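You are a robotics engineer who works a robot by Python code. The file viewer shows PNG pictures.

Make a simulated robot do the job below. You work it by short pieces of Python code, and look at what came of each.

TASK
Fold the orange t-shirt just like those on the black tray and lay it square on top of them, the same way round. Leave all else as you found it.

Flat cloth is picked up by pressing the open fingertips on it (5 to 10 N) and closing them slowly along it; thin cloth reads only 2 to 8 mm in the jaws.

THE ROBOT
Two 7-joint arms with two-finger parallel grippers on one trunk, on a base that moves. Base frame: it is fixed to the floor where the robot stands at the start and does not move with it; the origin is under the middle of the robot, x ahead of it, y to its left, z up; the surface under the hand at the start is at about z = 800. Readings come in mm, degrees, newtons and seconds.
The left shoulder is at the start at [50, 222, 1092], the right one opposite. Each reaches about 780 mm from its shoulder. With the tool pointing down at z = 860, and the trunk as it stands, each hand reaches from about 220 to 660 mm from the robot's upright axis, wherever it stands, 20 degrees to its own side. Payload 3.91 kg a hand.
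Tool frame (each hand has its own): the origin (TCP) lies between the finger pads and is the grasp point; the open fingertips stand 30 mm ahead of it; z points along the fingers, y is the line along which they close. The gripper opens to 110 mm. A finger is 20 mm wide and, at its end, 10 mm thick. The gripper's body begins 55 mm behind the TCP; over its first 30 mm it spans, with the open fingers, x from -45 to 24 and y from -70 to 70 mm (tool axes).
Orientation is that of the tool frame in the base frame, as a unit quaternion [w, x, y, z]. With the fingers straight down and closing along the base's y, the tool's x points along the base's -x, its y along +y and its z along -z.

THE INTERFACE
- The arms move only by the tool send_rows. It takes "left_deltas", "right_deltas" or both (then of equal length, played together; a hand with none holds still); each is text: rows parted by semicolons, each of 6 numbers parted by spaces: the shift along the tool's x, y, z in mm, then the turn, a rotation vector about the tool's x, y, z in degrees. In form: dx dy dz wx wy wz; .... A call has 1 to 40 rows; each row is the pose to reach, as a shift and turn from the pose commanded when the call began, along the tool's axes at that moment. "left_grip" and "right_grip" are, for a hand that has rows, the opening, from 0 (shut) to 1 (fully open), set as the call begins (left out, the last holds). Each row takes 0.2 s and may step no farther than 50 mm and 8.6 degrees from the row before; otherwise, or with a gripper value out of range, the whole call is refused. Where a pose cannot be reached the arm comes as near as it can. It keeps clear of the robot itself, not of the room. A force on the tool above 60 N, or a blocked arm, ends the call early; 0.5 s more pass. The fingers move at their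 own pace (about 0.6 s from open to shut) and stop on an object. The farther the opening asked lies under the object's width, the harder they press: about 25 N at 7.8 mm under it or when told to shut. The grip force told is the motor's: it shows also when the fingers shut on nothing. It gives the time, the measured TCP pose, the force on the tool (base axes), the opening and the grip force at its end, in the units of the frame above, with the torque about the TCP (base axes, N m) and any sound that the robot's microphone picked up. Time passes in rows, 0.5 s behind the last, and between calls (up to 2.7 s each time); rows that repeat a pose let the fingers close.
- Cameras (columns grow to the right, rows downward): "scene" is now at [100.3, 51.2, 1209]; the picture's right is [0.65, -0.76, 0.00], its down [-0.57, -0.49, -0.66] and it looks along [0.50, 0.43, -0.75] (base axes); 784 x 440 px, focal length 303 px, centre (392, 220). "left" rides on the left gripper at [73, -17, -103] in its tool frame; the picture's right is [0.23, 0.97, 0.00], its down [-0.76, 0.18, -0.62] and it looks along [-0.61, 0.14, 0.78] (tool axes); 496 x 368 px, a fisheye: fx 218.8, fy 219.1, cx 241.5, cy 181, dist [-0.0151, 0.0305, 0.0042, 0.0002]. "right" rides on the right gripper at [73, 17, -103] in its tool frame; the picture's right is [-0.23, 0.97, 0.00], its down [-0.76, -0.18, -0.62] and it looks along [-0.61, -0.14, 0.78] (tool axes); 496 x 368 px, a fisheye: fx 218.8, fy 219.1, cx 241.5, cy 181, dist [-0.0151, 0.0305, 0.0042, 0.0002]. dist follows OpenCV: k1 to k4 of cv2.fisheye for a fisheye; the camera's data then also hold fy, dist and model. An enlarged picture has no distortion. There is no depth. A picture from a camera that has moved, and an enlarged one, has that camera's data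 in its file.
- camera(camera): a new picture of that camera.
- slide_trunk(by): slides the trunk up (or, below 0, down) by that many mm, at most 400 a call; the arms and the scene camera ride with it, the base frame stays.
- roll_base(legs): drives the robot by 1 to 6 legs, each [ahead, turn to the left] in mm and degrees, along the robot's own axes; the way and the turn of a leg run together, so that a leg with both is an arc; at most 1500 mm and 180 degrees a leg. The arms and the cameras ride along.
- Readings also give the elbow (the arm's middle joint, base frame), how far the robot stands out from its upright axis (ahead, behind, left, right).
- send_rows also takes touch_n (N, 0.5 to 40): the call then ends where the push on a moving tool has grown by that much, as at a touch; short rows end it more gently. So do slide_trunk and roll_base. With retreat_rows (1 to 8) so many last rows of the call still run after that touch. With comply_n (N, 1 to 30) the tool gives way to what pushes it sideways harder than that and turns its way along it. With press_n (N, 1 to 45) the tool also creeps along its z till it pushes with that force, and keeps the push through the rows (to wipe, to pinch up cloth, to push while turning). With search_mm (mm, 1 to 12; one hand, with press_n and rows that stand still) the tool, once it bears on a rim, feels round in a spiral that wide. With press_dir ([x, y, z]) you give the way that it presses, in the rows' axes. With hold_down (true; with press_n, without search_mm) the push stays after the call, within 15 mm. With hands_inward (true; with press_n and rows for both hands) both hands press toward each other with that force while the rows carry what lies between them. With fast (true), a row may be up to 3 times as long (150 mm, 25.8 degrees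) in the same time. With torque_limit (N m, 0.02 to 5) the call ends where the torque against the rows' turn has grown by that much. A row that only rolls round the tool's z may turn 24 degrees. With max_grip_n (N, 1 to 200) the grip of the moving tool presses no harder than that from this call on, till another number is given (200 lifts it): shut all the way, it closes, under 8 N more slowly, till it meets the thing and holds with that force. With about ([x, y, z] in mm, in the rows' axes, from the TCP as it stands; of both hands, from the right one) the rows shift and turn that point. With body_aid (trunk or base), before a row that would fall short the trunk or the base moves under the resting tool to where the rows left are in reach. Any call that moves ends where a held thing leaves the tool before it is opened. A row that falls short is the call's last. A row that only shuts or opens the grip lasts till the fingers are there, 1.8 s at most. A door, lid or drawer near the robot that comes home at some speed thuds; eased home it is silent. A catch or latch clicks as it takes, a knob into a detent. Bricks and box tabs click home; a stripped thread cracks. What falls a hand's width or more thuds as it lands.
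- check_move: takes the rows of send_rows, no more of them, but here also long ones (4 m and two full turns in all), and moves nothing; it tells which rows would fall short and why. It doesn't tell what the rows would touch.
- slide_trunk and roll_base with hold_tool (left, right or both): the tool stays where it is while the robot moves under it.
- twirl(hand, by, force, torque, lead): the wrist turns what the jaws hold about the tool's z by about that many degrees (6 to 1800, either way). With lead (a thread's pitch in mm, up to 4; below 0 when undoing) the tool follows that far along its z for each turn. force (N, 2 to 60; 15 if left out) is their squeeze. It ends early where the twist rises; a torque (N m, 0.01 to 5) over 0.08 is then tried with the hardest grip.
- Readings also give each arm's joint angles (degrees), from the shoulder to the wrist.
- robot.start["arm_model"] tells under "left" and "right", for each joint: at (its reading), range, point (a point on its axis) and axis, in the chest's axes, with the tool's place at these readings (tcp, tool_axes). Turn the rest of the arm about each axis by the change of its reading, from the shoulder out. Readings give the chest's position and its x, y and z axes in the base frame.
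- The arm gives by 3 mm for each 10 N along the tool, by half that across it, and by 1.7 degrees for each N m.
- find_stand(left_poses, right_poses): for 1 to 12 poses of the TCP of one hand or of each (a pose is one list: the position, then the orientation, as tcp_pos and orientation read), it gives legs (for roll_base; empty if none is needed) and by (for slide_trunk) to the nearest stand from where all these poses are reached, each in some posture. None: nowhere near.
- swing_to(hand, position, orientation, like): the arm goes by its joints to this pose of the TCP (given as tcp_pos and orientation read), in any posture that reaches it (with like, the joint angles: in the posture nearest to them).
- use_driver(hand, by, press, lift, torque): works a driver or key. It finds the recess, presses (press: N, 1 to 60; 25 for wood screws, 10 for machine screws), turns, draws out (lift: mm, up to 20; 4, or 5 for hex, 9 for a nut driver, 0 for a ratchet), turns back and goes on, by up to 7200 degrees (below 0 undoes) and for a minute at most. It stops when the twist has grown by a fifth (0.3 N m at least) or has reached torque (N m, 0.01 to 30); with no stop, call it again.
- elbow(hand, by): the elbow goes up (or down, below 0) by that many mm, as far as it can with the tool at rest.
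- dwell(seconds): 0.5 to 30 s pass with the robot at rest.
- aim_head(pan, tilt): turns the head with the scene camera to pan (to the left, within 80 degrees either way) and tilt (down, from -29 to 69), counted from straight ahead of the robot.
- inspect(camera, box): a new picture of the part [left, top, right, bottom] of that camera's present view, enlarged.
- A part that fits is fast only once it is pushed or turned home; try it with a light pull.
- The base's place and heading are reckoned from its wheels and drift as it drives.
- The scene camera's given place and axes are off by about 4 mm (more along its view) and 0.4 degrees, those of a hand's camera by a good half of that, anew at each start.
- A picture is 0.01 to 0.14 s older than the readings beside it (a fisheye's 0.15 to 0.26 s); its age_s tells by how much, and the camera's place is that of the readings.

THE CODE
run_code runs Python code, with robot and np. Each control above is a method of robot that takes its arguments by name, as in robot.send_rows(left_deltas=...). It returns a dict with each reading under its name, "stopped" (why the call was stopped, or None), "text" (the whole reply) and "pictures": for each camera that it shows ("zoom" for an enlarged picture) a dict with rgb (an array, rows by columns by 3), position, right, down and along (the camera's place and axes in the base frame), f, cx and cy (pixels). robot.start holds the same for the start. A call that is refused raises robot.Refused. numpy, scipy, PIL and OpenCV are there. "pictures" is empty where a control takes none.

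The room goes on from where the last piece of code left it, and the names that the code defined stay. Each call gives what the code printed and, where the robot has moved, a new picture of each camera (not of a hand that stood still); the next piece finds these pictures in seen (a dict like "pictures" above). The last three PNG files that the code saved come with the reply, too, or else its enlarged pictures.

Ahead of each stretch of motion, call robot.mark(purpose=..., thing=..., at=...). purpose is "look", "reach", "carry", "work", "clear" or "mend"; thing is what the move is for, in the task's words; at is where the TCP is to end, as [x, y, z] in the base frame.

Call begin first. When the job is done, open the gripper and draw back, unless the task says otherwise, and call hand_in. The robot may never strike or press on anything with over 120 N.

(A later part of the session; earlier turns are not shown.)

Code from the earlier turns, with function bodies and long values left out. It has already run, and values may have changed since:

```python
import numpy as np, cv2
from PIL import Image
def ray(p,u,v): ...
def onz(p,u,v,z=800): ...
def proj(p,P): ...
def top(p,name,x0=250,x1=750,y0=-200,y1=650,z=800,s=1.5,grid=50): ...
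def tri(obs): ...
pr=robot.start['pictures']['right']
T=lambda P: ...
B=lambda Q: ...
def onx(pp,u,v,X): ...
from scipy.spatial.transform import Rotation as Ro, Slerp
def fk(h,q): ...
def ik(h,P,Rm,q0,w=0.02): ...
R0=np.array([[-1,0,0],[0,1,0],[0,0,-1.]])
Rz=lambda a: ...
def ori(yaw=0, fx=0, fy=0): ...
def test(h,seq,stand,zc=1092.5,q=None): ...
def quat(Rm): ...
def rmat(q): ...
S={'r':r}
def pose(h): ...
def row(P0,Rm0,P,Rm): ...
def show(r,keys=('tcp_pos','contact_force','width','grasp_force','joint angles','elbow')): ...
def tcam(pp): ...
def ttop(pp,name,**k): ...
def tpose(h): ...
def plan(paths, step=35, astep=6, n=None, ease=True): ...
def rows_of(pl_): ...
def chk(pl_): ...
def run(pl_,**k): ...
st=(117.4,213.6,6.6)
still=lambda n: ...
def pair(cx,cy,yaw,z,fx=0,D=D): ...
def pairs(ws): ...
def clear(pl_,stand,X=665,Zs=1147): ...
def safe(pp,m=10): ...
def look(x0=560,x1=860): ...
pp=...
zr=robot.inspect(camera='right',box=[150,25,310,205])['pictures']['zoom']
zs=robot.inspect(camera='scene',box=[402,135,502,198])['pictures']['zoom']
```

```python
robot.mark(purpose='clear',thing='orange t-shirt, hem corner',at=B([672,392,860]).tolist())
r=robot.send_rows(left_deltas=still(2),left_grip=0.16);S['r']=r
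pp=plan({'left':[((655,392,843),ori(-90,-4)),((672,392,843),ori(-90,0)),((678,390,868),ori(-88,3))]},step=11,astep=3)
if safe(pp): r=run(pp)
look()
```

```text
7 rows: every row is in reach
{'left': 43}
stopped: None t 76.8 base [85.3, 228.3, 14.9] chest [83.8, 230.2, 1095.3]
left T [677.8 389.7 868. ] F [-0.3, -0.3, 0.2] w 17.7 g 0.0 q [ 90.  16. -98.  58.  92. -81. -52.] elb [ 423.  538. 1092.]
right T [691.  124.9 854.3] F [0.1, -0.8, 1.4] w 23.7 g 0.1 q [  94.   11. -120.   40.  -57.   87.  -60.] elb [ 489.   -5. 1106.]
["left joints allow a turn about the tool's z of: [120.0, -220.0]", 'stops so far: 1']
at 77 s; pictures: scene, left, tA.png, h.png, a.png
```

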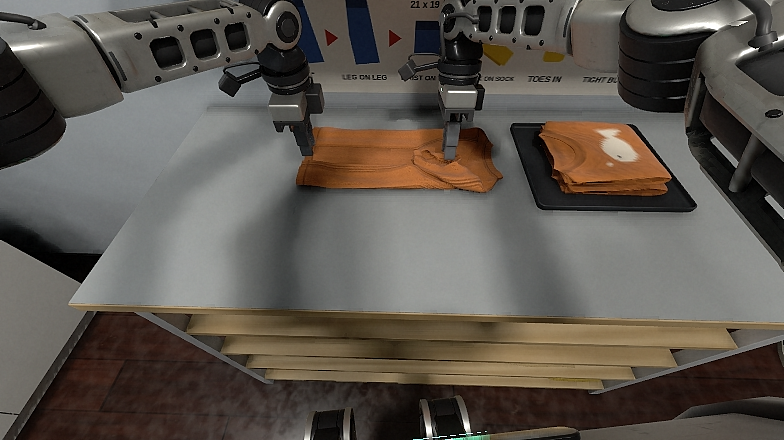

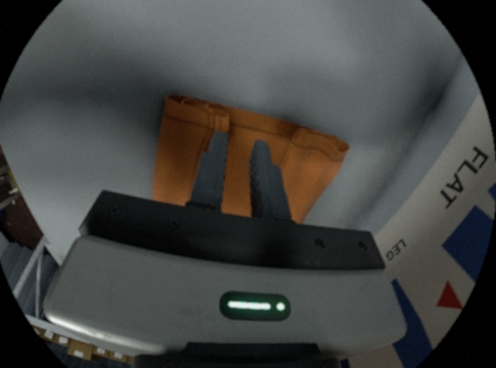

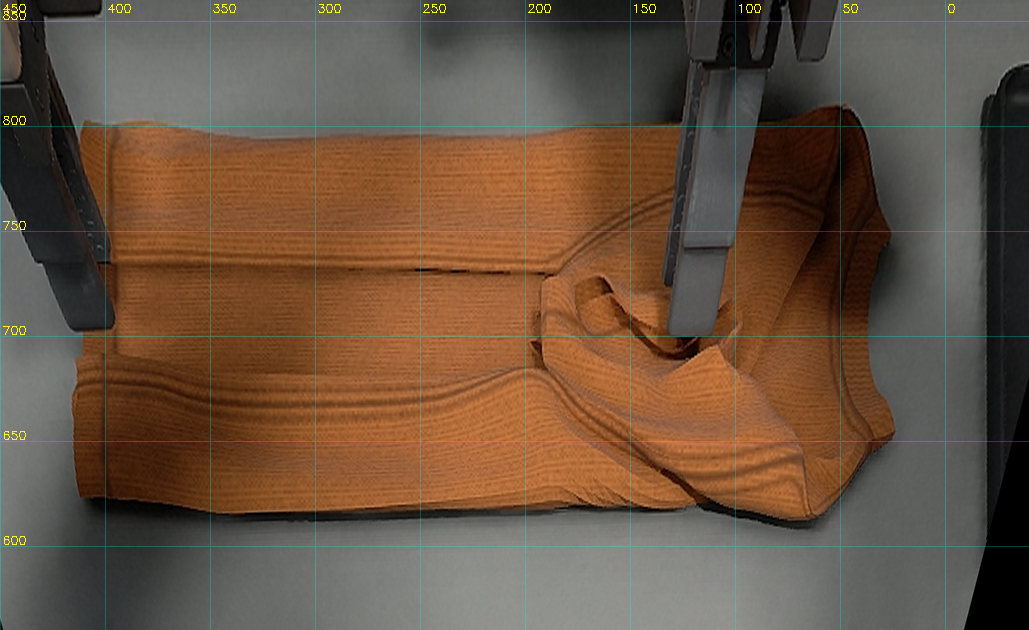

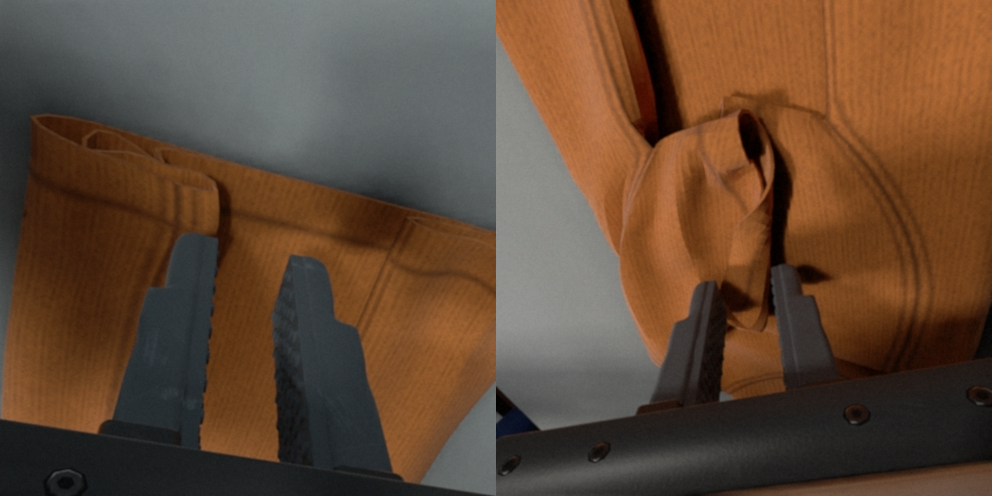

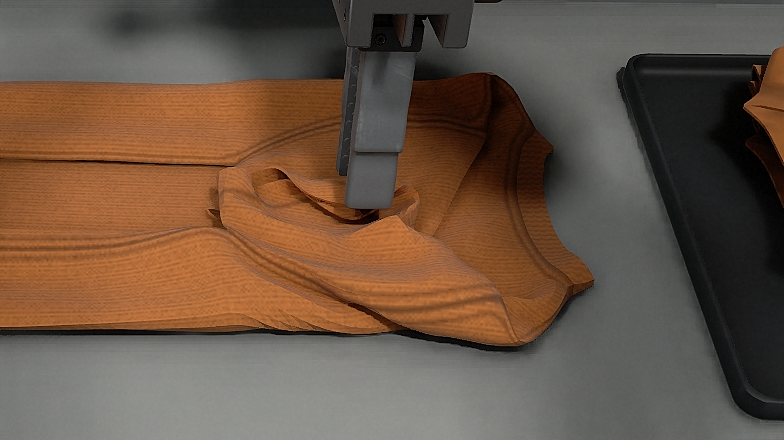

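```python
pp=plan({'left':[((620,340,895),ori(-60,14)),((570,220,895),ori(-20,32)),((590,135,875),ori(0,38)),((611,128,856),ori(0,38))]},step=32,astep=6)
print(safe(pp))
```

```text
21 rows: every row is in reach
{'left': 38}
True
at 77 s; pictures: scene
```

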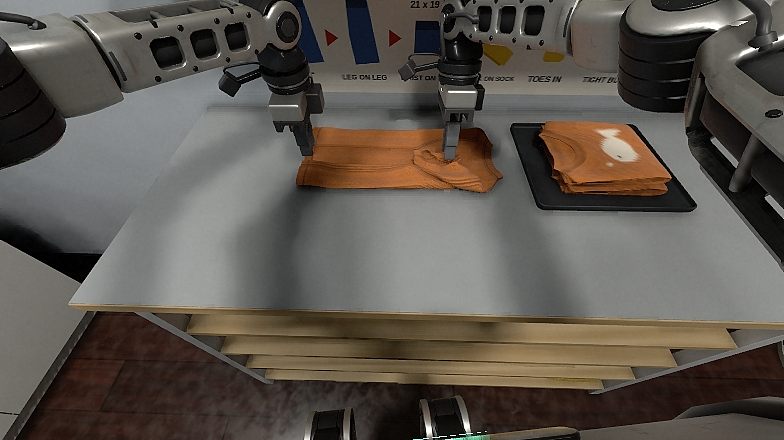

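```python
robot.mark(purpose='mend',thing='orange t-shirt, hold the fold down to smooth the sleeve',at=B([611,128,836]).tolist())
r=run(pp,left_grip=0.93)
ttop(seen['left'],'tL.png',x0=540,x1=760,y0=0,y1=260,z=812,s=3)
```

```text
stopped: None t 81.4 base [85.3, 228.3, 14.9] chest [83.8, 230.2, 1095.7]
left T [610.7 127.7 856.6] F [0.4, 0.4, -0.4] w 102.4 g 0.1 q [  84.  -10. -101.   78.   48.  -76.   90.] elb [ 434.  406. 1062.]
right T [691.  124.9 854.3] F [0.0, -0.1, 1.0] w 23.7 g 0.0 q [  94.   11. -119.   40.  -58.   87.  -60.] elb [ 489.   -6. 1105.]
["left joints allow a turn about the tool's z of: [270.0, -120.0]", 'stops so far: 1']
at 81 s; pictures: scene, left, tL.png
```

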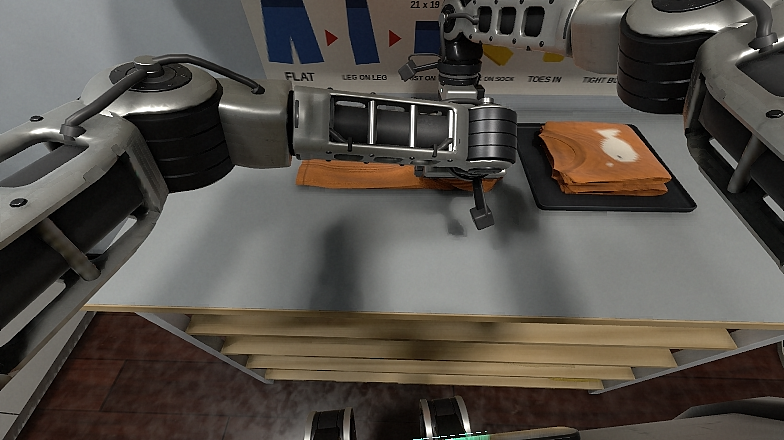

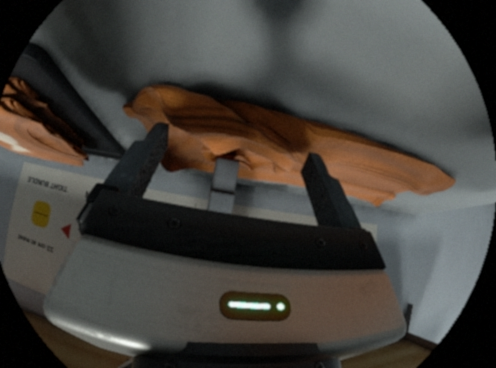

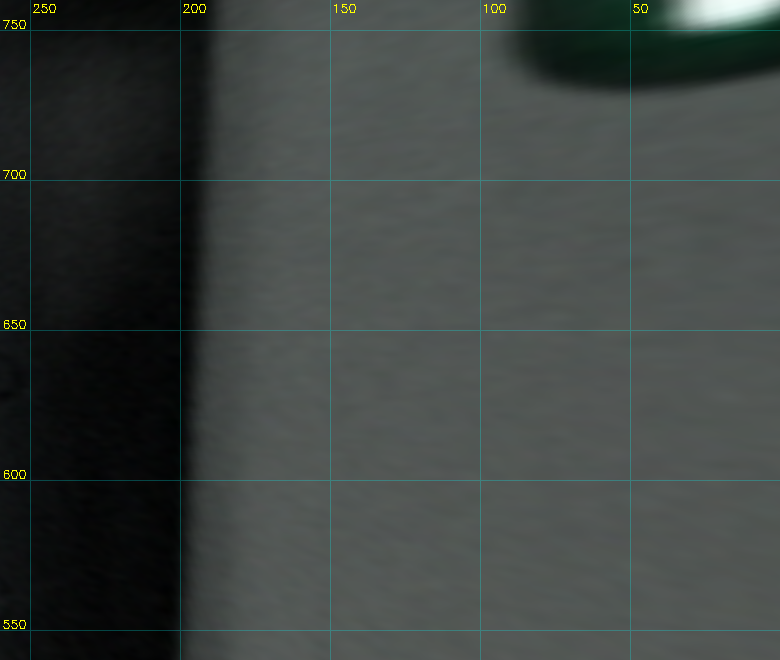

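```python
PL,RL2=tpose('left')
dn=(RL2.T@np.array([0,0,-1.])).round(3).tolist()
rows=';'.join([row(PL,RL2,PL+[0,0,-d],RL2) for d in (5,10,13,13,13,13,13,13)])
r=robot.send_rows(left_deltas=rows,press_n=6,press_dir=dn,hold_down=True);show(r)
zl=robot.inspect(camera='left',box=[130,60,350,230])['pictures']['zoom']
zr=robot.inspect(camera='right',box=[130,15,320,205])['pictures']['zoom']
Image.fromarray(cv2.resize(np.hstack([zl['rgb'],zr['rgb']]),None,fx=1.4,fy=1.4,interpolation=cv2.INTER_CUBIC)).save('a.png')
```

```text
stopped: None t 83.3 base [85.2, 228.3, 14.9] chest [83.5, 230.3, 1095.8]
left T [610.7 128.4 834.1] F [-0.6, 0.1, 5.6] w 102.4 g 0.1 q [  81.  -10. -102.   76.   45.  -75.   91.] elb [ 433.  404. 1048.]
right T [690.8 125.  854.5] F [0.0, -0.1, 0.9] w 23.7 g 0.0 q [  94.   11. -119.   40.  -58.   87.  -60.] elb [ 489.   -6. 1105.]
["left joints allow a turn about the tool's z of: [280.0, -120.0]", 'stops so far: 1']
at 83 s; pictures: scene, left, a.png
```

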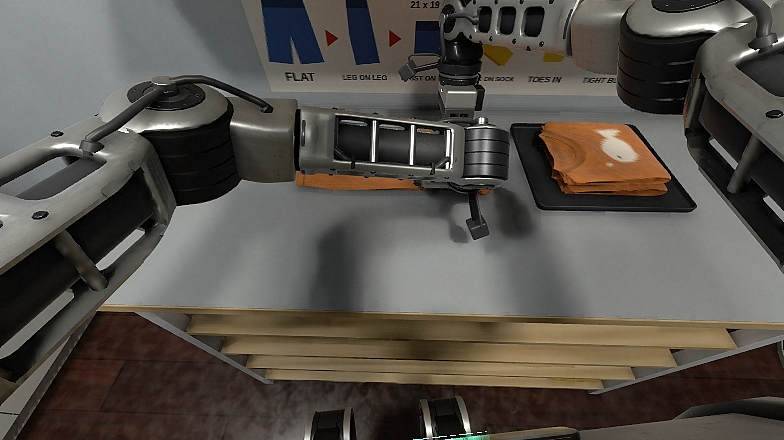

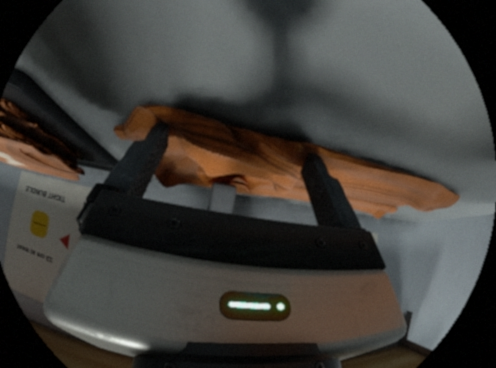

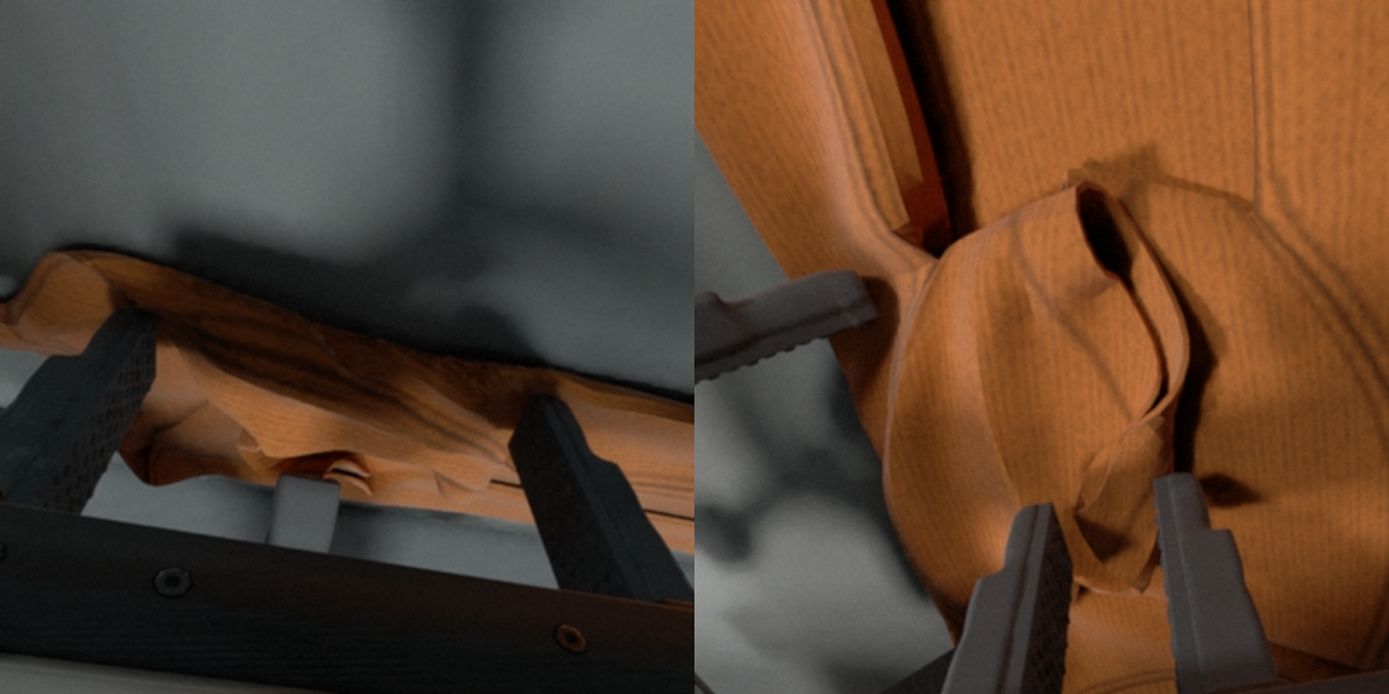

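```python
pp=plan({'right':[((684,124,851),ori(-90,-2)),((685,124,840),ori(-90,1)),((705,123,839.5),ori(-90,5)),((745,121,839.5),ori(-90,7)),((752,121,862),ori(-90,8))]},step=9,astep=4)
if safe(pp):
    robot.mark(purpose='mend',thing='orange t-shirt, smooth the sleeve',at=B([752,121,862]).tolist())
    r=run(pp)
    zl=robot.inspect(camera='left',box=[130,60,350,230])['pictures']['zoom']
    zr=robot.inspect(camera='right',box=[70,15,300,245])['pictures']['zoom']
    Image.fromarray(cv2.resize(np.hstack([zl['rgb'],zr['rgb']]),None,fx=1.4,fy=1.4,interpolation=cv2.INTER_CUBIC)).save('a.png')
```

```text
17 rows: every row is in reach
{'right': 31}
stopped: None t 87.3 base [85.3, 228.3, 14.9] chest [83.4, 230.3, 1095.7]
left T [610.8 128.4 833.9] F [-1.0, -0.1, 6.3] w 102.4 g 0.0 q [  81.  -10. -102.   76.   45.  -75.   91.] elb [ 433.  404. 1048.]
right T [752.8 120.7 862.5] F [0.9, -0.7, -0.5] w 23.7 g 0.1 q [  97.   15. -120.   49.  -70.   67.  -53.] elb [ 487.  -26. 1122.]
["right joints allow a turn about the tool's z of: [230.0, -120.0]", 'stops so far: 1']
at 87 s; pictures: scene, right, a.png
```

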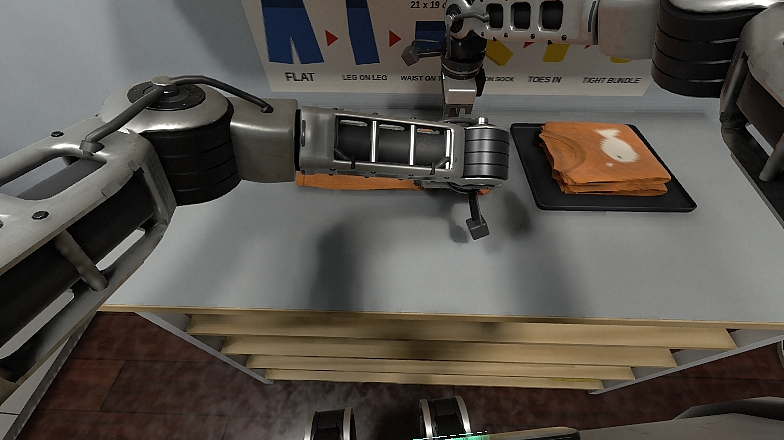

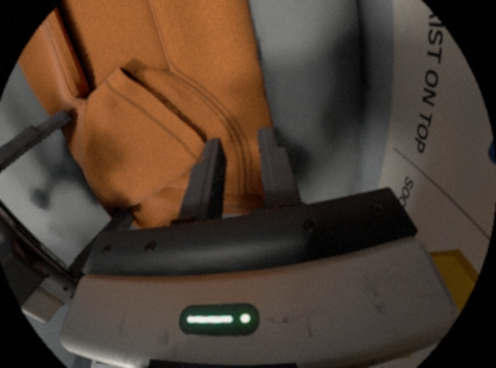

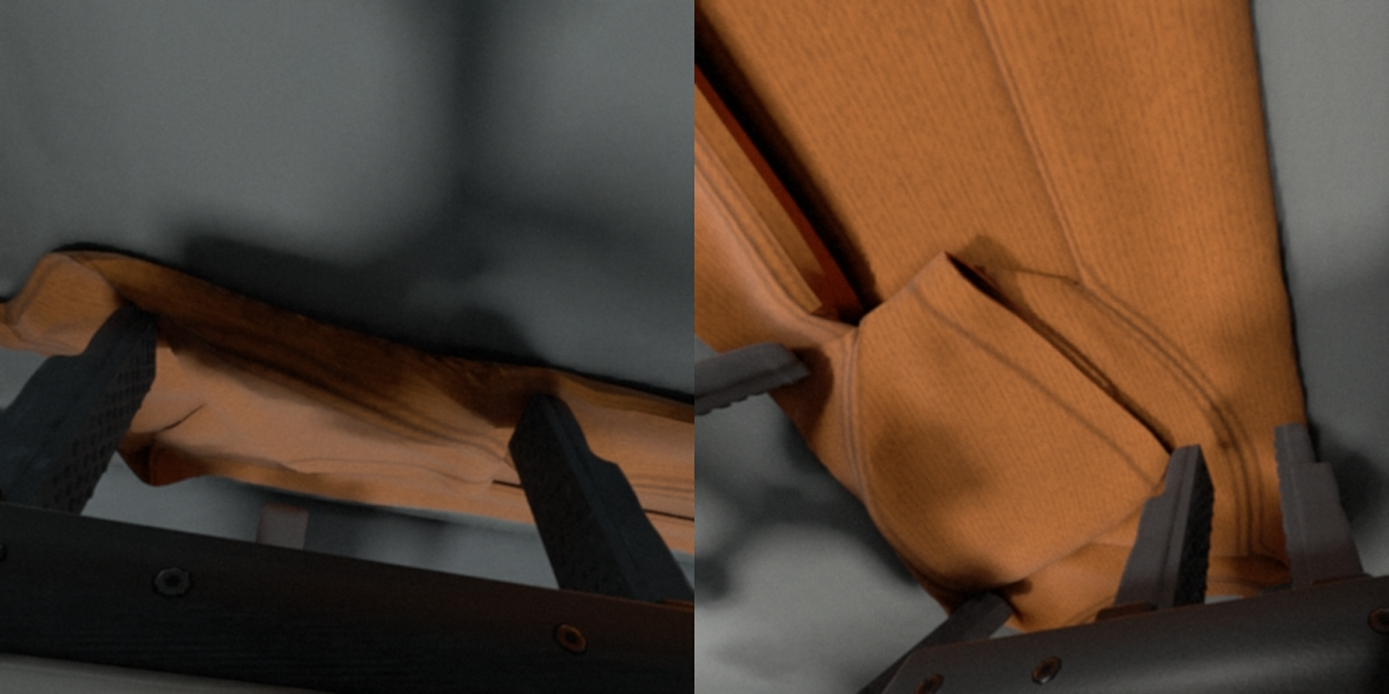

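```python
def ori2(yaw=0,fx=0,fy=0):
    return Ro.from_euler('x',fy,degrees=True).as_matrix()@Ro.from_euler('y',-fx,degrees=True).as_matrix()@Rz(yaw)@R0
print(ori2(0,20,30)[:,2])
print('rack',[T(onz(pr,u,v,0)).round() for u,v in [(30,45),(60,110),(95,160)]], 'table right corner',T(onz(pr,83,177,800)).round())
pp=plan({'left':[((603,130,868),ori2(0,38)),((550,230,915),ori2(-35,30)),((500,370,950),ori2(-110,20)),((480,420,960),ori2(-165,20))],
         'right':[((752,119,878),ori2(-90,12)),((690,60,895),ori2(-70,22)),((560,0,935),ori2(-30,28)),((500,-10,960),ori2(0,30))]},step=35,astep=7.5)
if safe(pp):
    robot.mark(purpose='clear',thing='orange t-shirt, second fold',at=B([480,420,960]).tolist())
    r=run(pp,left_grip=0.4,right_grip=0.4)
    zA=robot.inspect(camera='scene',box=[275,105,525,215])['pictures']['zoom']
    ttop(zA,'tA.png',x0=560,x1=860,y0=-40,y1=450,z=806,s=2.1)
    z1=robot.inspect(camera='scene',box=[400,115,520,200])['pictures']['zoom'];Image.fromarray(z1['rgb']).save('a.png')
```

```text
[ 0.34202014  0.46984631 -0.81379768]
rack [array([ -380., -1183.,     0.]), array([  100., -1265.,     0.]), array([  546., -1270.,     0.])] table right corner [ 373. -468.  800.]
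28 rows: right hand would fall short: row 28 (row 28: joint 4 at its end (1 is at the shoulder); short by 4.0 mm and 1.0 degrees; the last pose is in reach with the trunk moved by -50.0 mm; with body_aid the robot looks for a place from which the rows are in reach)
{'left': 136, 'right': 19}
at 87 s; pictures: scene
```

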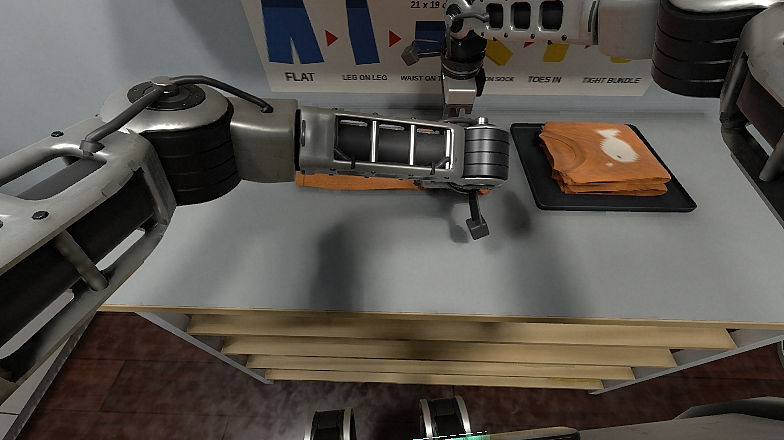

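```python
def virt(seq,stv):
    Rv=Rz(st[2]-stv[2]);return [(Rv@(np.array(P,float)-[stv[0],stv[1],0])+[st[0],st[1],0],Rv@Rm) for P,Rm in seq]
def tip2(P,Rm): return (np.array(P,float)-30*Rm[:,2],Rm)
def seq3(fxF=25,fxN=35,ex=-350,lF=-48,lN=-35):
    Y=[(60,850,6,6),(60,804,6,6),(20,880,0,0),(-150,930,-25,-20),(ex,945,lF,lN),(-250,945,lF,lN),(-170,900,-35,-30),(-115,850,-28,-28)]
    Lq=[tip2((762,y,z),ori2(-180,fxF,a_)) for y,z,a_,b_ in Y];Rq=[tip2((630,y,z),ori2(0,fxN,b_)) for y,z,a_,b_ in Y]
    return Lq,Rq
preL=[((603,130,868),ori2(0,38)),((550,230,915),ori2(-35,30)),((520,370,950),ori2(-110,20)),((520,440,960),ori2(-175,20))]
preR=[((752,119,878),ori2(-90,12)),((690,60,895),ori2(-70,22)),((580,0,935),ori2(-30,28)),((550,0,960),ori2(0,30))]
def vtest(stv,**k):
    Lq,Rq=seq3(**k)
    pl_={'left':preL+virt(Lq,stv),'right':preR+virt(Rq,stv)}
    print(stv,k);chk(pl_)
for stv in [(120,-100,0),(120,-140,0),(120,-180,0)]:
    vtest(stv)
```

```text
(120, -100, 0) {}
12 rows: left hand would fall short: row 9 (row 9: joint 2 at its end (1 is at the shoulder); short by 25.0 mm and 3.0 degrees; another posture of the arm reaches the last pose; with body_aid the robot looks for a place from which the rows are in reach)
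(120, -140, 0) {}
12 rows: every row is in reach
(120, -180, 0) {}
12 rows: right hand would fall short: row 5, 6, 7 (row 5: joint 2 at its end (1 is at the shoulder); short by 28.0 mm and 1.0 degrees; the last pose is in reach with the trunk moved by 50.0 mm; with body_aid the robot looks for a place from which the rows are in reach)
at 87 s; pictures: scene
```

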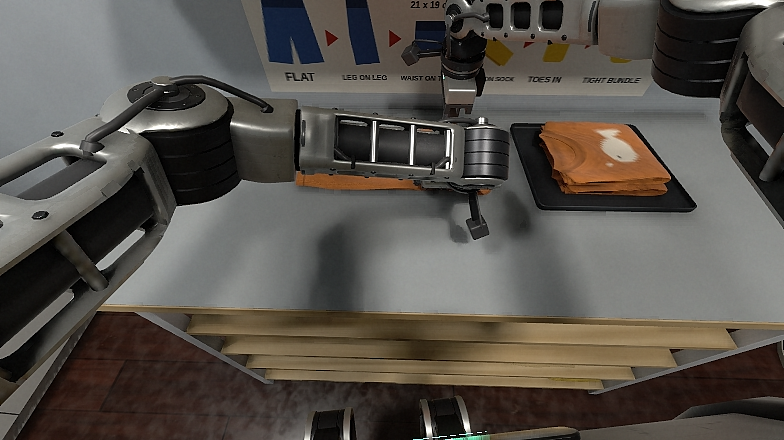

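```python
preL=[((603,130,868),ori2(0,38)),((550,230,915),ori2(-35,30)),((520,380,950),ori2(-110,20)),((520,460,960),ori2(-175,20))]
preR=[((752,119,878),ori2(-90,12)),((690,60,895),ori2(-70,22)),((580,0,935),ori2(-30,28)),((540,-10,950),ori2(0,30))]
pp=plan({'left':preL,'right':preR},step=35,astep=7.3)
if safe(pp):
    robot.mark(purpose='clear',thing='orange t-shirt, second fold',at=B([520,460,960]).tolist())
    r=run(pp,left_grip=0.4,right_grip=0.4)
    zA=robot.inspect(camera='scene',box=[275,105,525,215])['pictures']['zoom']
    ttop(zA,'tA.png',x0=560,x1=860,y0=-40,y1=450,z=806,s=2.1)
    z1=robot.inspect(camera='scene',box=[400,115,520,200])['pictures']['zoom'];Image.fromarray(z1['rgb']).save('a.png')
```

```text
31 rows: every row is in reach
{'left': 95, 'right': 19}
stopped: None t 93.9 base [85.3, 228.3, 14.9] chest [83.9, 230.3, 1096.1]
left T [520.5 460.  958. ] F [-0.7, -0.1, 0.3] w 43.9 g 0.1 q [ 112.   55. -106.  122.   84.  -75. -114.] elb [ 288.  694. 1159.]
right T [540.2  -9.6 950.1] F [2.4, -1.7, 0.9] w 43.7 g 0.0 q [ 125.   72. -123.  136. -112.   73. -107.] elb [ 316. -265. 1148.]
["left joints allow a turn about the tool's z of: [50.0, -280.0]", "right joints allow a turn about the tool's z of: [280.0, -70.0]", 'stops so far: 1']
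at 94 s; pictures: scene, right, left, tA.png, a.png
```

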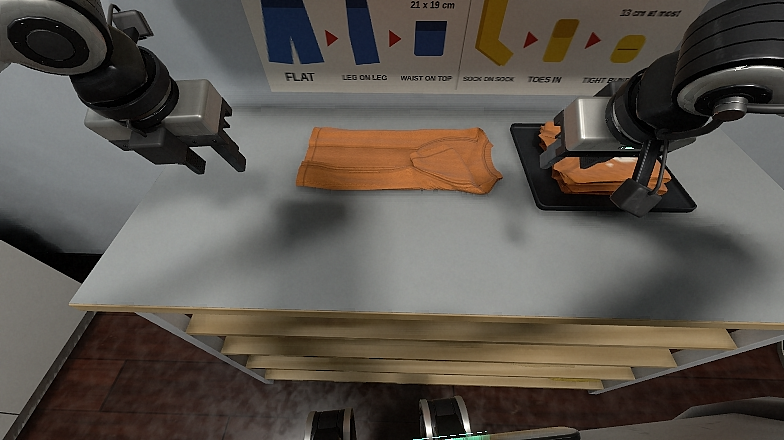

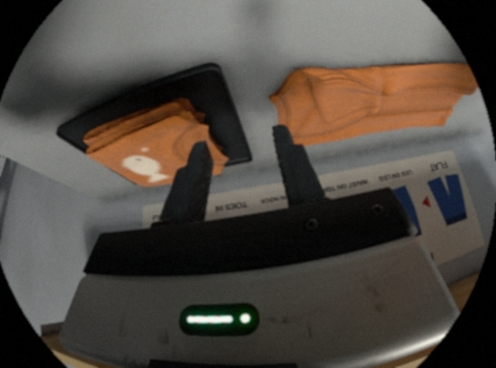

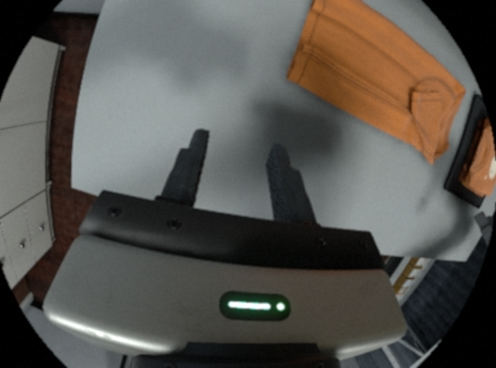

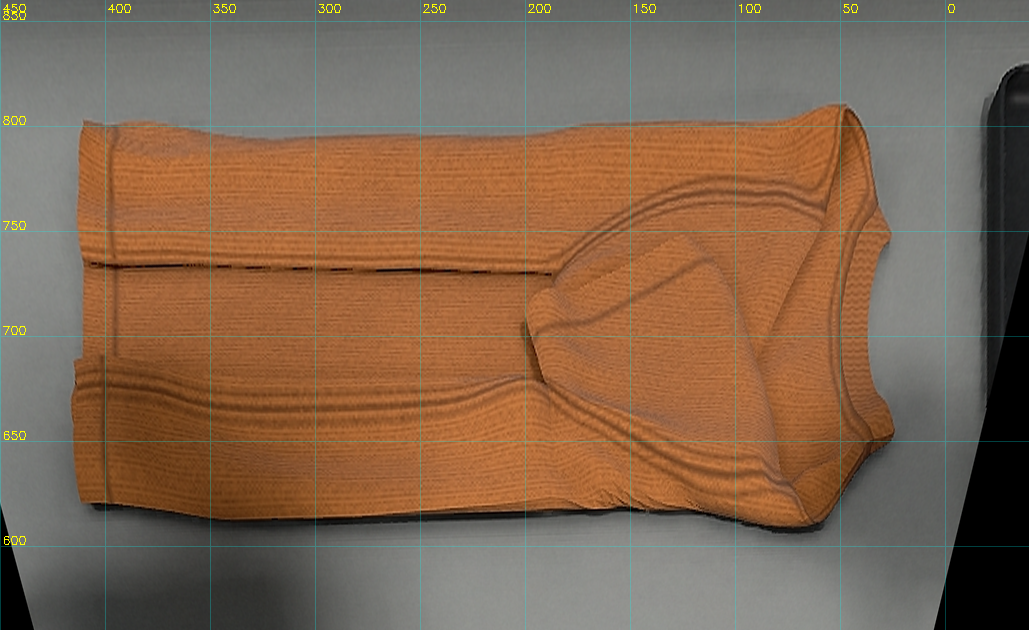

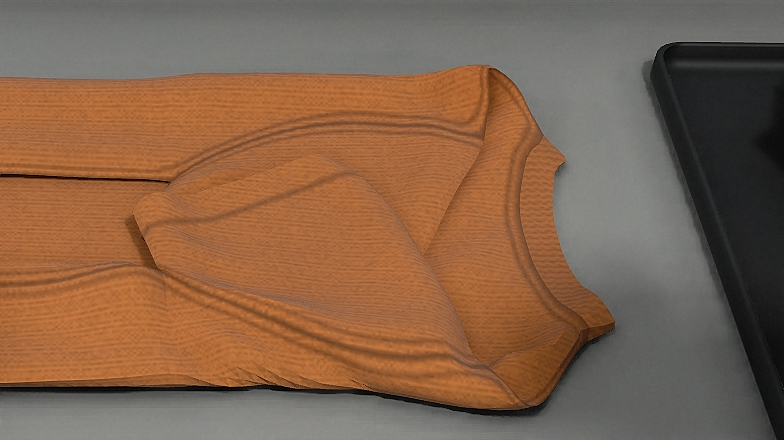

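```python
robot.mark(purpose='reach',thing='orange t-shirt, shoulders',at=B([550,58,960]).tolist())
r=robot.roll_base(legs=[[-95,-96.6],[344,0],[104,90]]);show(r)
def stand():
    x,y,hd=S['r']['robot x, y, heading'];q=T([x,y,0]);return (q[0],q[1],hd-8.3)
st=stand();print(st)
```

```text
stopped: stopped in leg 3: the robot was blocked (the scanner: something stands in the base's way); the commanded pose is now the measured one t 108.3 base [132.7, -120.1, 4.9] chest [131.5, -117.4, 1096.1]
left T [554.7  33.4 958.2] F [-0.3, 0.0, -1.0] w 43.9 g 0.0 q [ 111.   55. -106.  122.   84.  -75. -114.] elb [ 368.  304. 1159.]
right T [ 490.1 -432.5  950. ] F [0.4, -2.9, 1.5] w 43.7 g 0.1 q [ 124.   73. -123.  136. -112.   73. -107.] elb [ 223. -644. 1147.]
['stops so far: 2', "stopped in leg 3: the robot was blocked (the scanner: something stands in the base's way); the commanded pose is now the measured one"]
(np.float64(113.97289246923536), np.float64(-137.99811514001237), -3.4000000000000004)
at 108 s; pictures: scene, right, left
```

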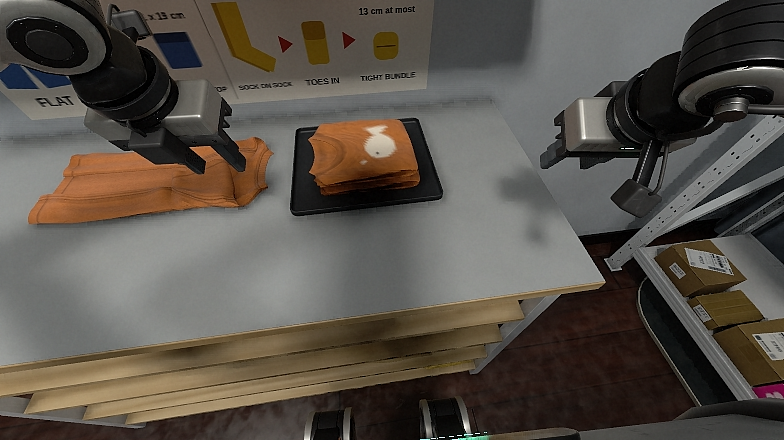

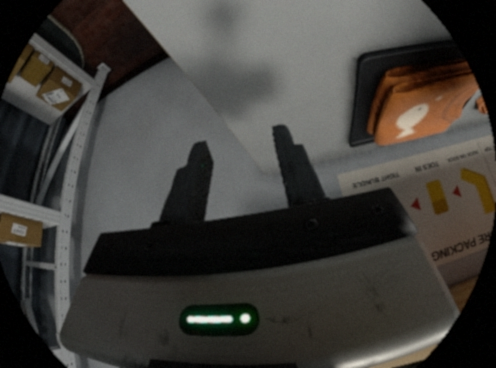

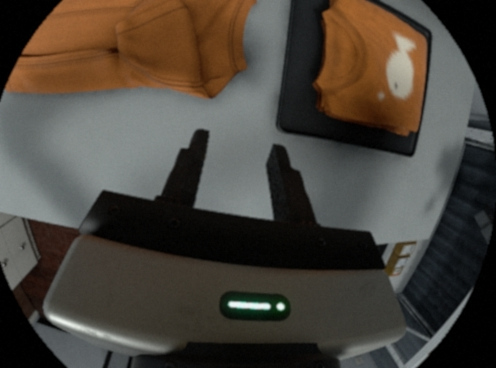

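```python
ps6=seen['scene'];pl6=seen['left'];pr6=seen['right']
zS=robot.inspect(camera='scene',box=[275,105,460,222])['pictures']['zoom']
zL=robot.inspect(camera='left',box=[280,0,450,170])['pictures']['zoom']
zL2=robot.inspect(camera='left',box=[130,0,290,130])['pictures']['zoom']
i1=ttop(zS,None,x0=560,x1=840,y0=-300,y1=0,z=838,s=2.2)
i2=ttop(zL,None,x0=560,x1=840,y0=-300,y1=0,z=838,s=2.2)
Image.fromarray(np.hstack([i1,i2])).save('a.png')
i1=ttop(ps6,None,x0=560,x1=840,y0=-50,y1=450,z=806,s=2)
i2=ttop(pl6,None,x0=560,x1=840,y0=-50,y1=450,z=806,s=2)
Image.fromarray(np.vstack([i1,i2])).save('b.png')
```

```text
at 108 s; pictures: a.png, b.png
```

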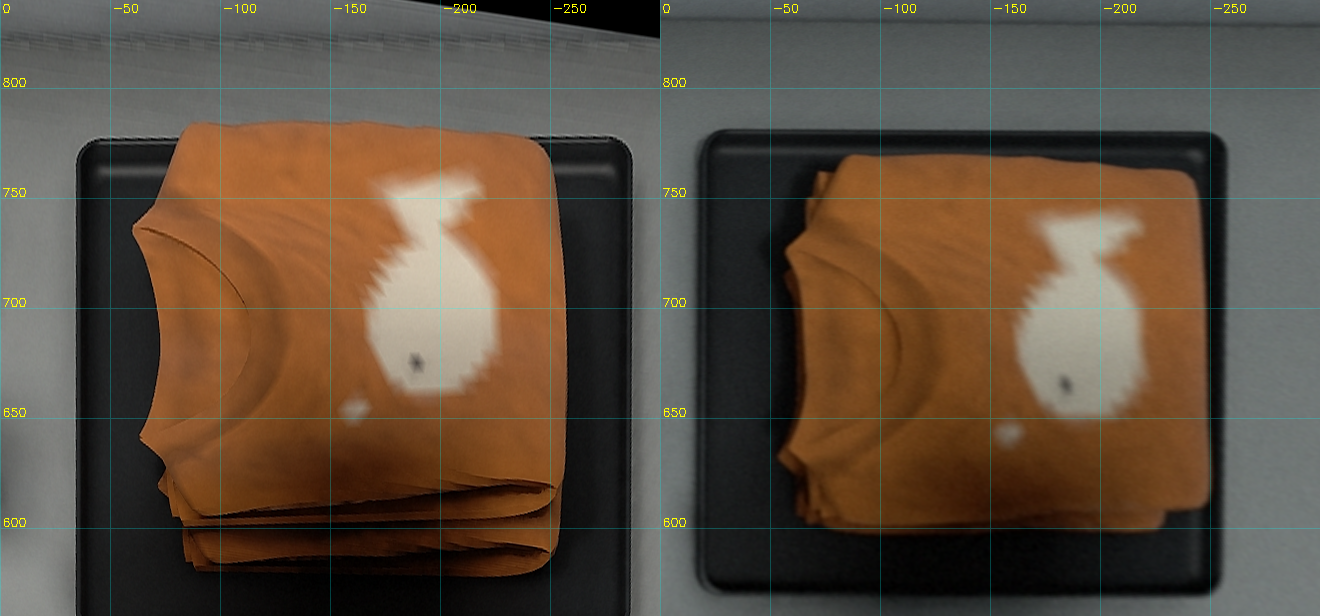

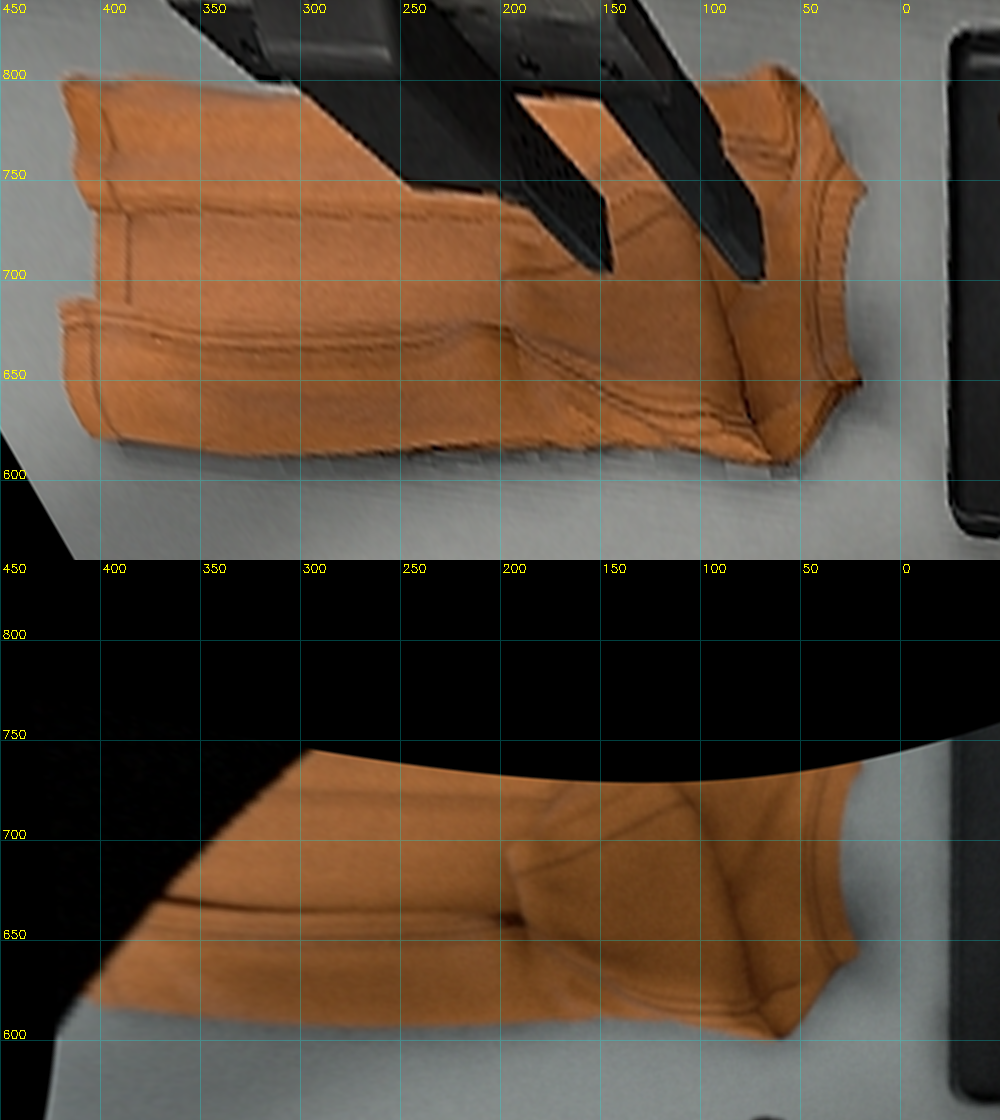

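```python
zR=robot.inspect(camera='right',box=[345,35,480,165])['pictures']['zoom']
ims=[]
for z in (838,845):
    ims.append(np.hstack([ttop(q,None,x0=570,x1=810,y0=-280,y1=-30,z=z,s=1.8) for q in (zS,zL,zR)]))
Image.fromarray(np.vstack(ims)).save('a.png')
def vtest2(stv,**k):
    Lq,Rq=seq3(**k)
    pl_={'left':[((640,50,900),ori2(-180,25))]+virt(Lq,stv),'right':[((540,-100,900),ori2(0,35))]+virt(Rq,stv)}
    print(stv,k);chk(pl_)
vtest2(st);vtest2((st[0],st[1],-1.5));vtest2((st[0],st[1],0))
```

```text
(np.float64(113.97289246923536), np.float64(-137.99811514001237), -3.4000000000000004) {}
9 rows: right hand would fall short: row 2, 3 (row 2: joint 2 at its end (1 is at the shoulder); short by 7.0 mm and 0.0 degrees; the last pose is in reach with the trunk moved by 50.0 mm; with body_aid the robot looks for a place from which the rows are in reach)
(np.float64(113.97289246923536), np.float64(-137.99811514001237), -1.5) {}
9 rows: every row is in reach
(np.float64(113.97289246923536), np.float64(-137.99811514001237), 0) {}
9 rows: every row is in reach
at 108 s; pictures: scene, a.png
```

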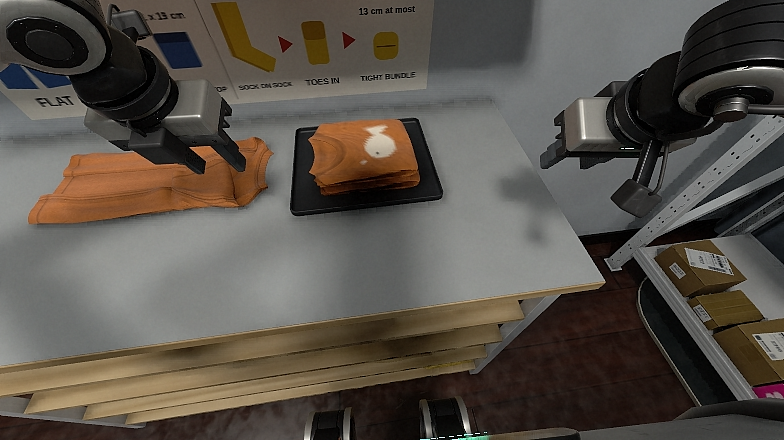

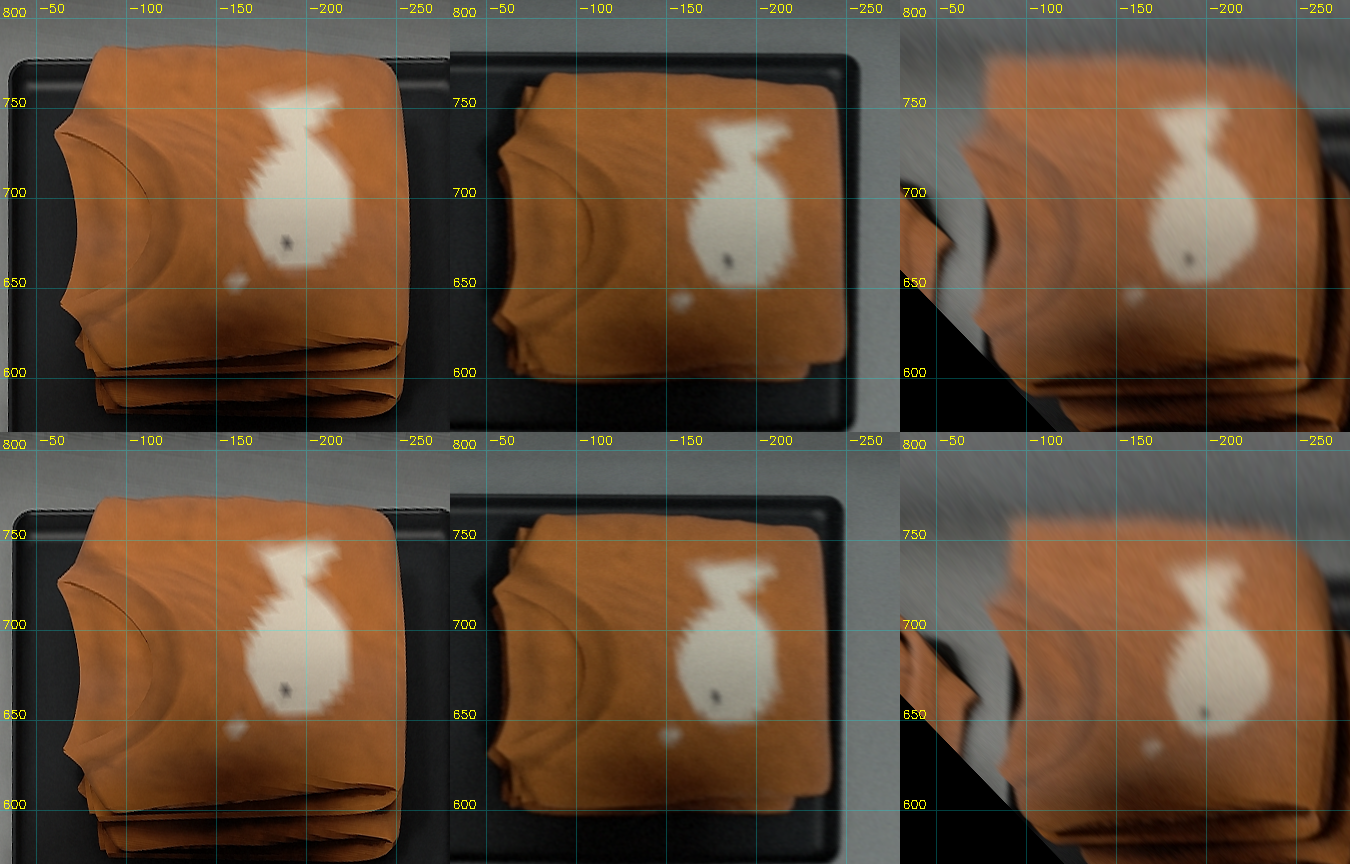

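```python
OF=ori2(-180,25,6);ON=ori2(0,36,7)
pp=plan({'left':[((620,45,925),ori2(-180,24,2)),((700,48,892),ori2(-180,25,4)),tip2((770,50,838),OF)],
         'right':[((520,-250,930),ori2(0,33,2)),((570,-50,895),ori2(0,35,5)),tip2((630,52,838),ON)]},step=34,astep=6)
if safe(pp):
    robot.mark(purpose='reach',thing='orange t-shirt, shoulders',at=B(tip2((630,52,810),ON)[0]).tolist())
    r=run(pp,left_grip=0.39,right_grip=0.39)
    zl=robot.inspect(camera='left',box=[150,50,330,230])['pictures']['zoom']
    zr=robot.inspect(camera='right',box=[150,50,330,230])['pictures']['zoom']
    Image.fromarray(cv2.resize(np.hstack([zl['rgb'],zr['rgb']]),None,fx=1.4,fy=1.4,interpolation=cv2.INTER_CUBIC)).save('a.png')
    cl_=robot.camera(camera='left')['pictures']['left'];cr_=robot.camera(camera='right')['pictures']['right']
    Image.fromarray(np.hstack([ttop(q,None,x0=570,x1=820,y0=-30,y1=150,z=806,s=3.2) for q in (cl_,cr_)])).save('b.png')
```

```text
18 rows: every row is in reach
{'left': 48, 'right': 166}
stopped: None t 112.4 base [132.7, -120.1, 4.9] chest [131.4, -117.3, 1095.1]
left T [757.4  47.  865.1] F [-1.4, 0.2, 1.0] w 43.9 g 0.0 q [  94.   30. -110.   69.   77.  -61. -131.] elb [ 453.  197. 1108.]
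right T [612.8  48.6 861.5] F [1.3, -2.0, 2.3] w 43.7 g 0.1 q [  86.  -24. -103.   58. -124.   68.  -89.] elb [ 422. -241. 1072.]
["left joints allow a turn about the tool's z of: [40.0, -310.0]", "right joints allow a turn about the tool's z of: [160.0, -80.0]", 'stops so far: 2']
at 112 s; pictures: scene, right, left, a.png, b.png
```

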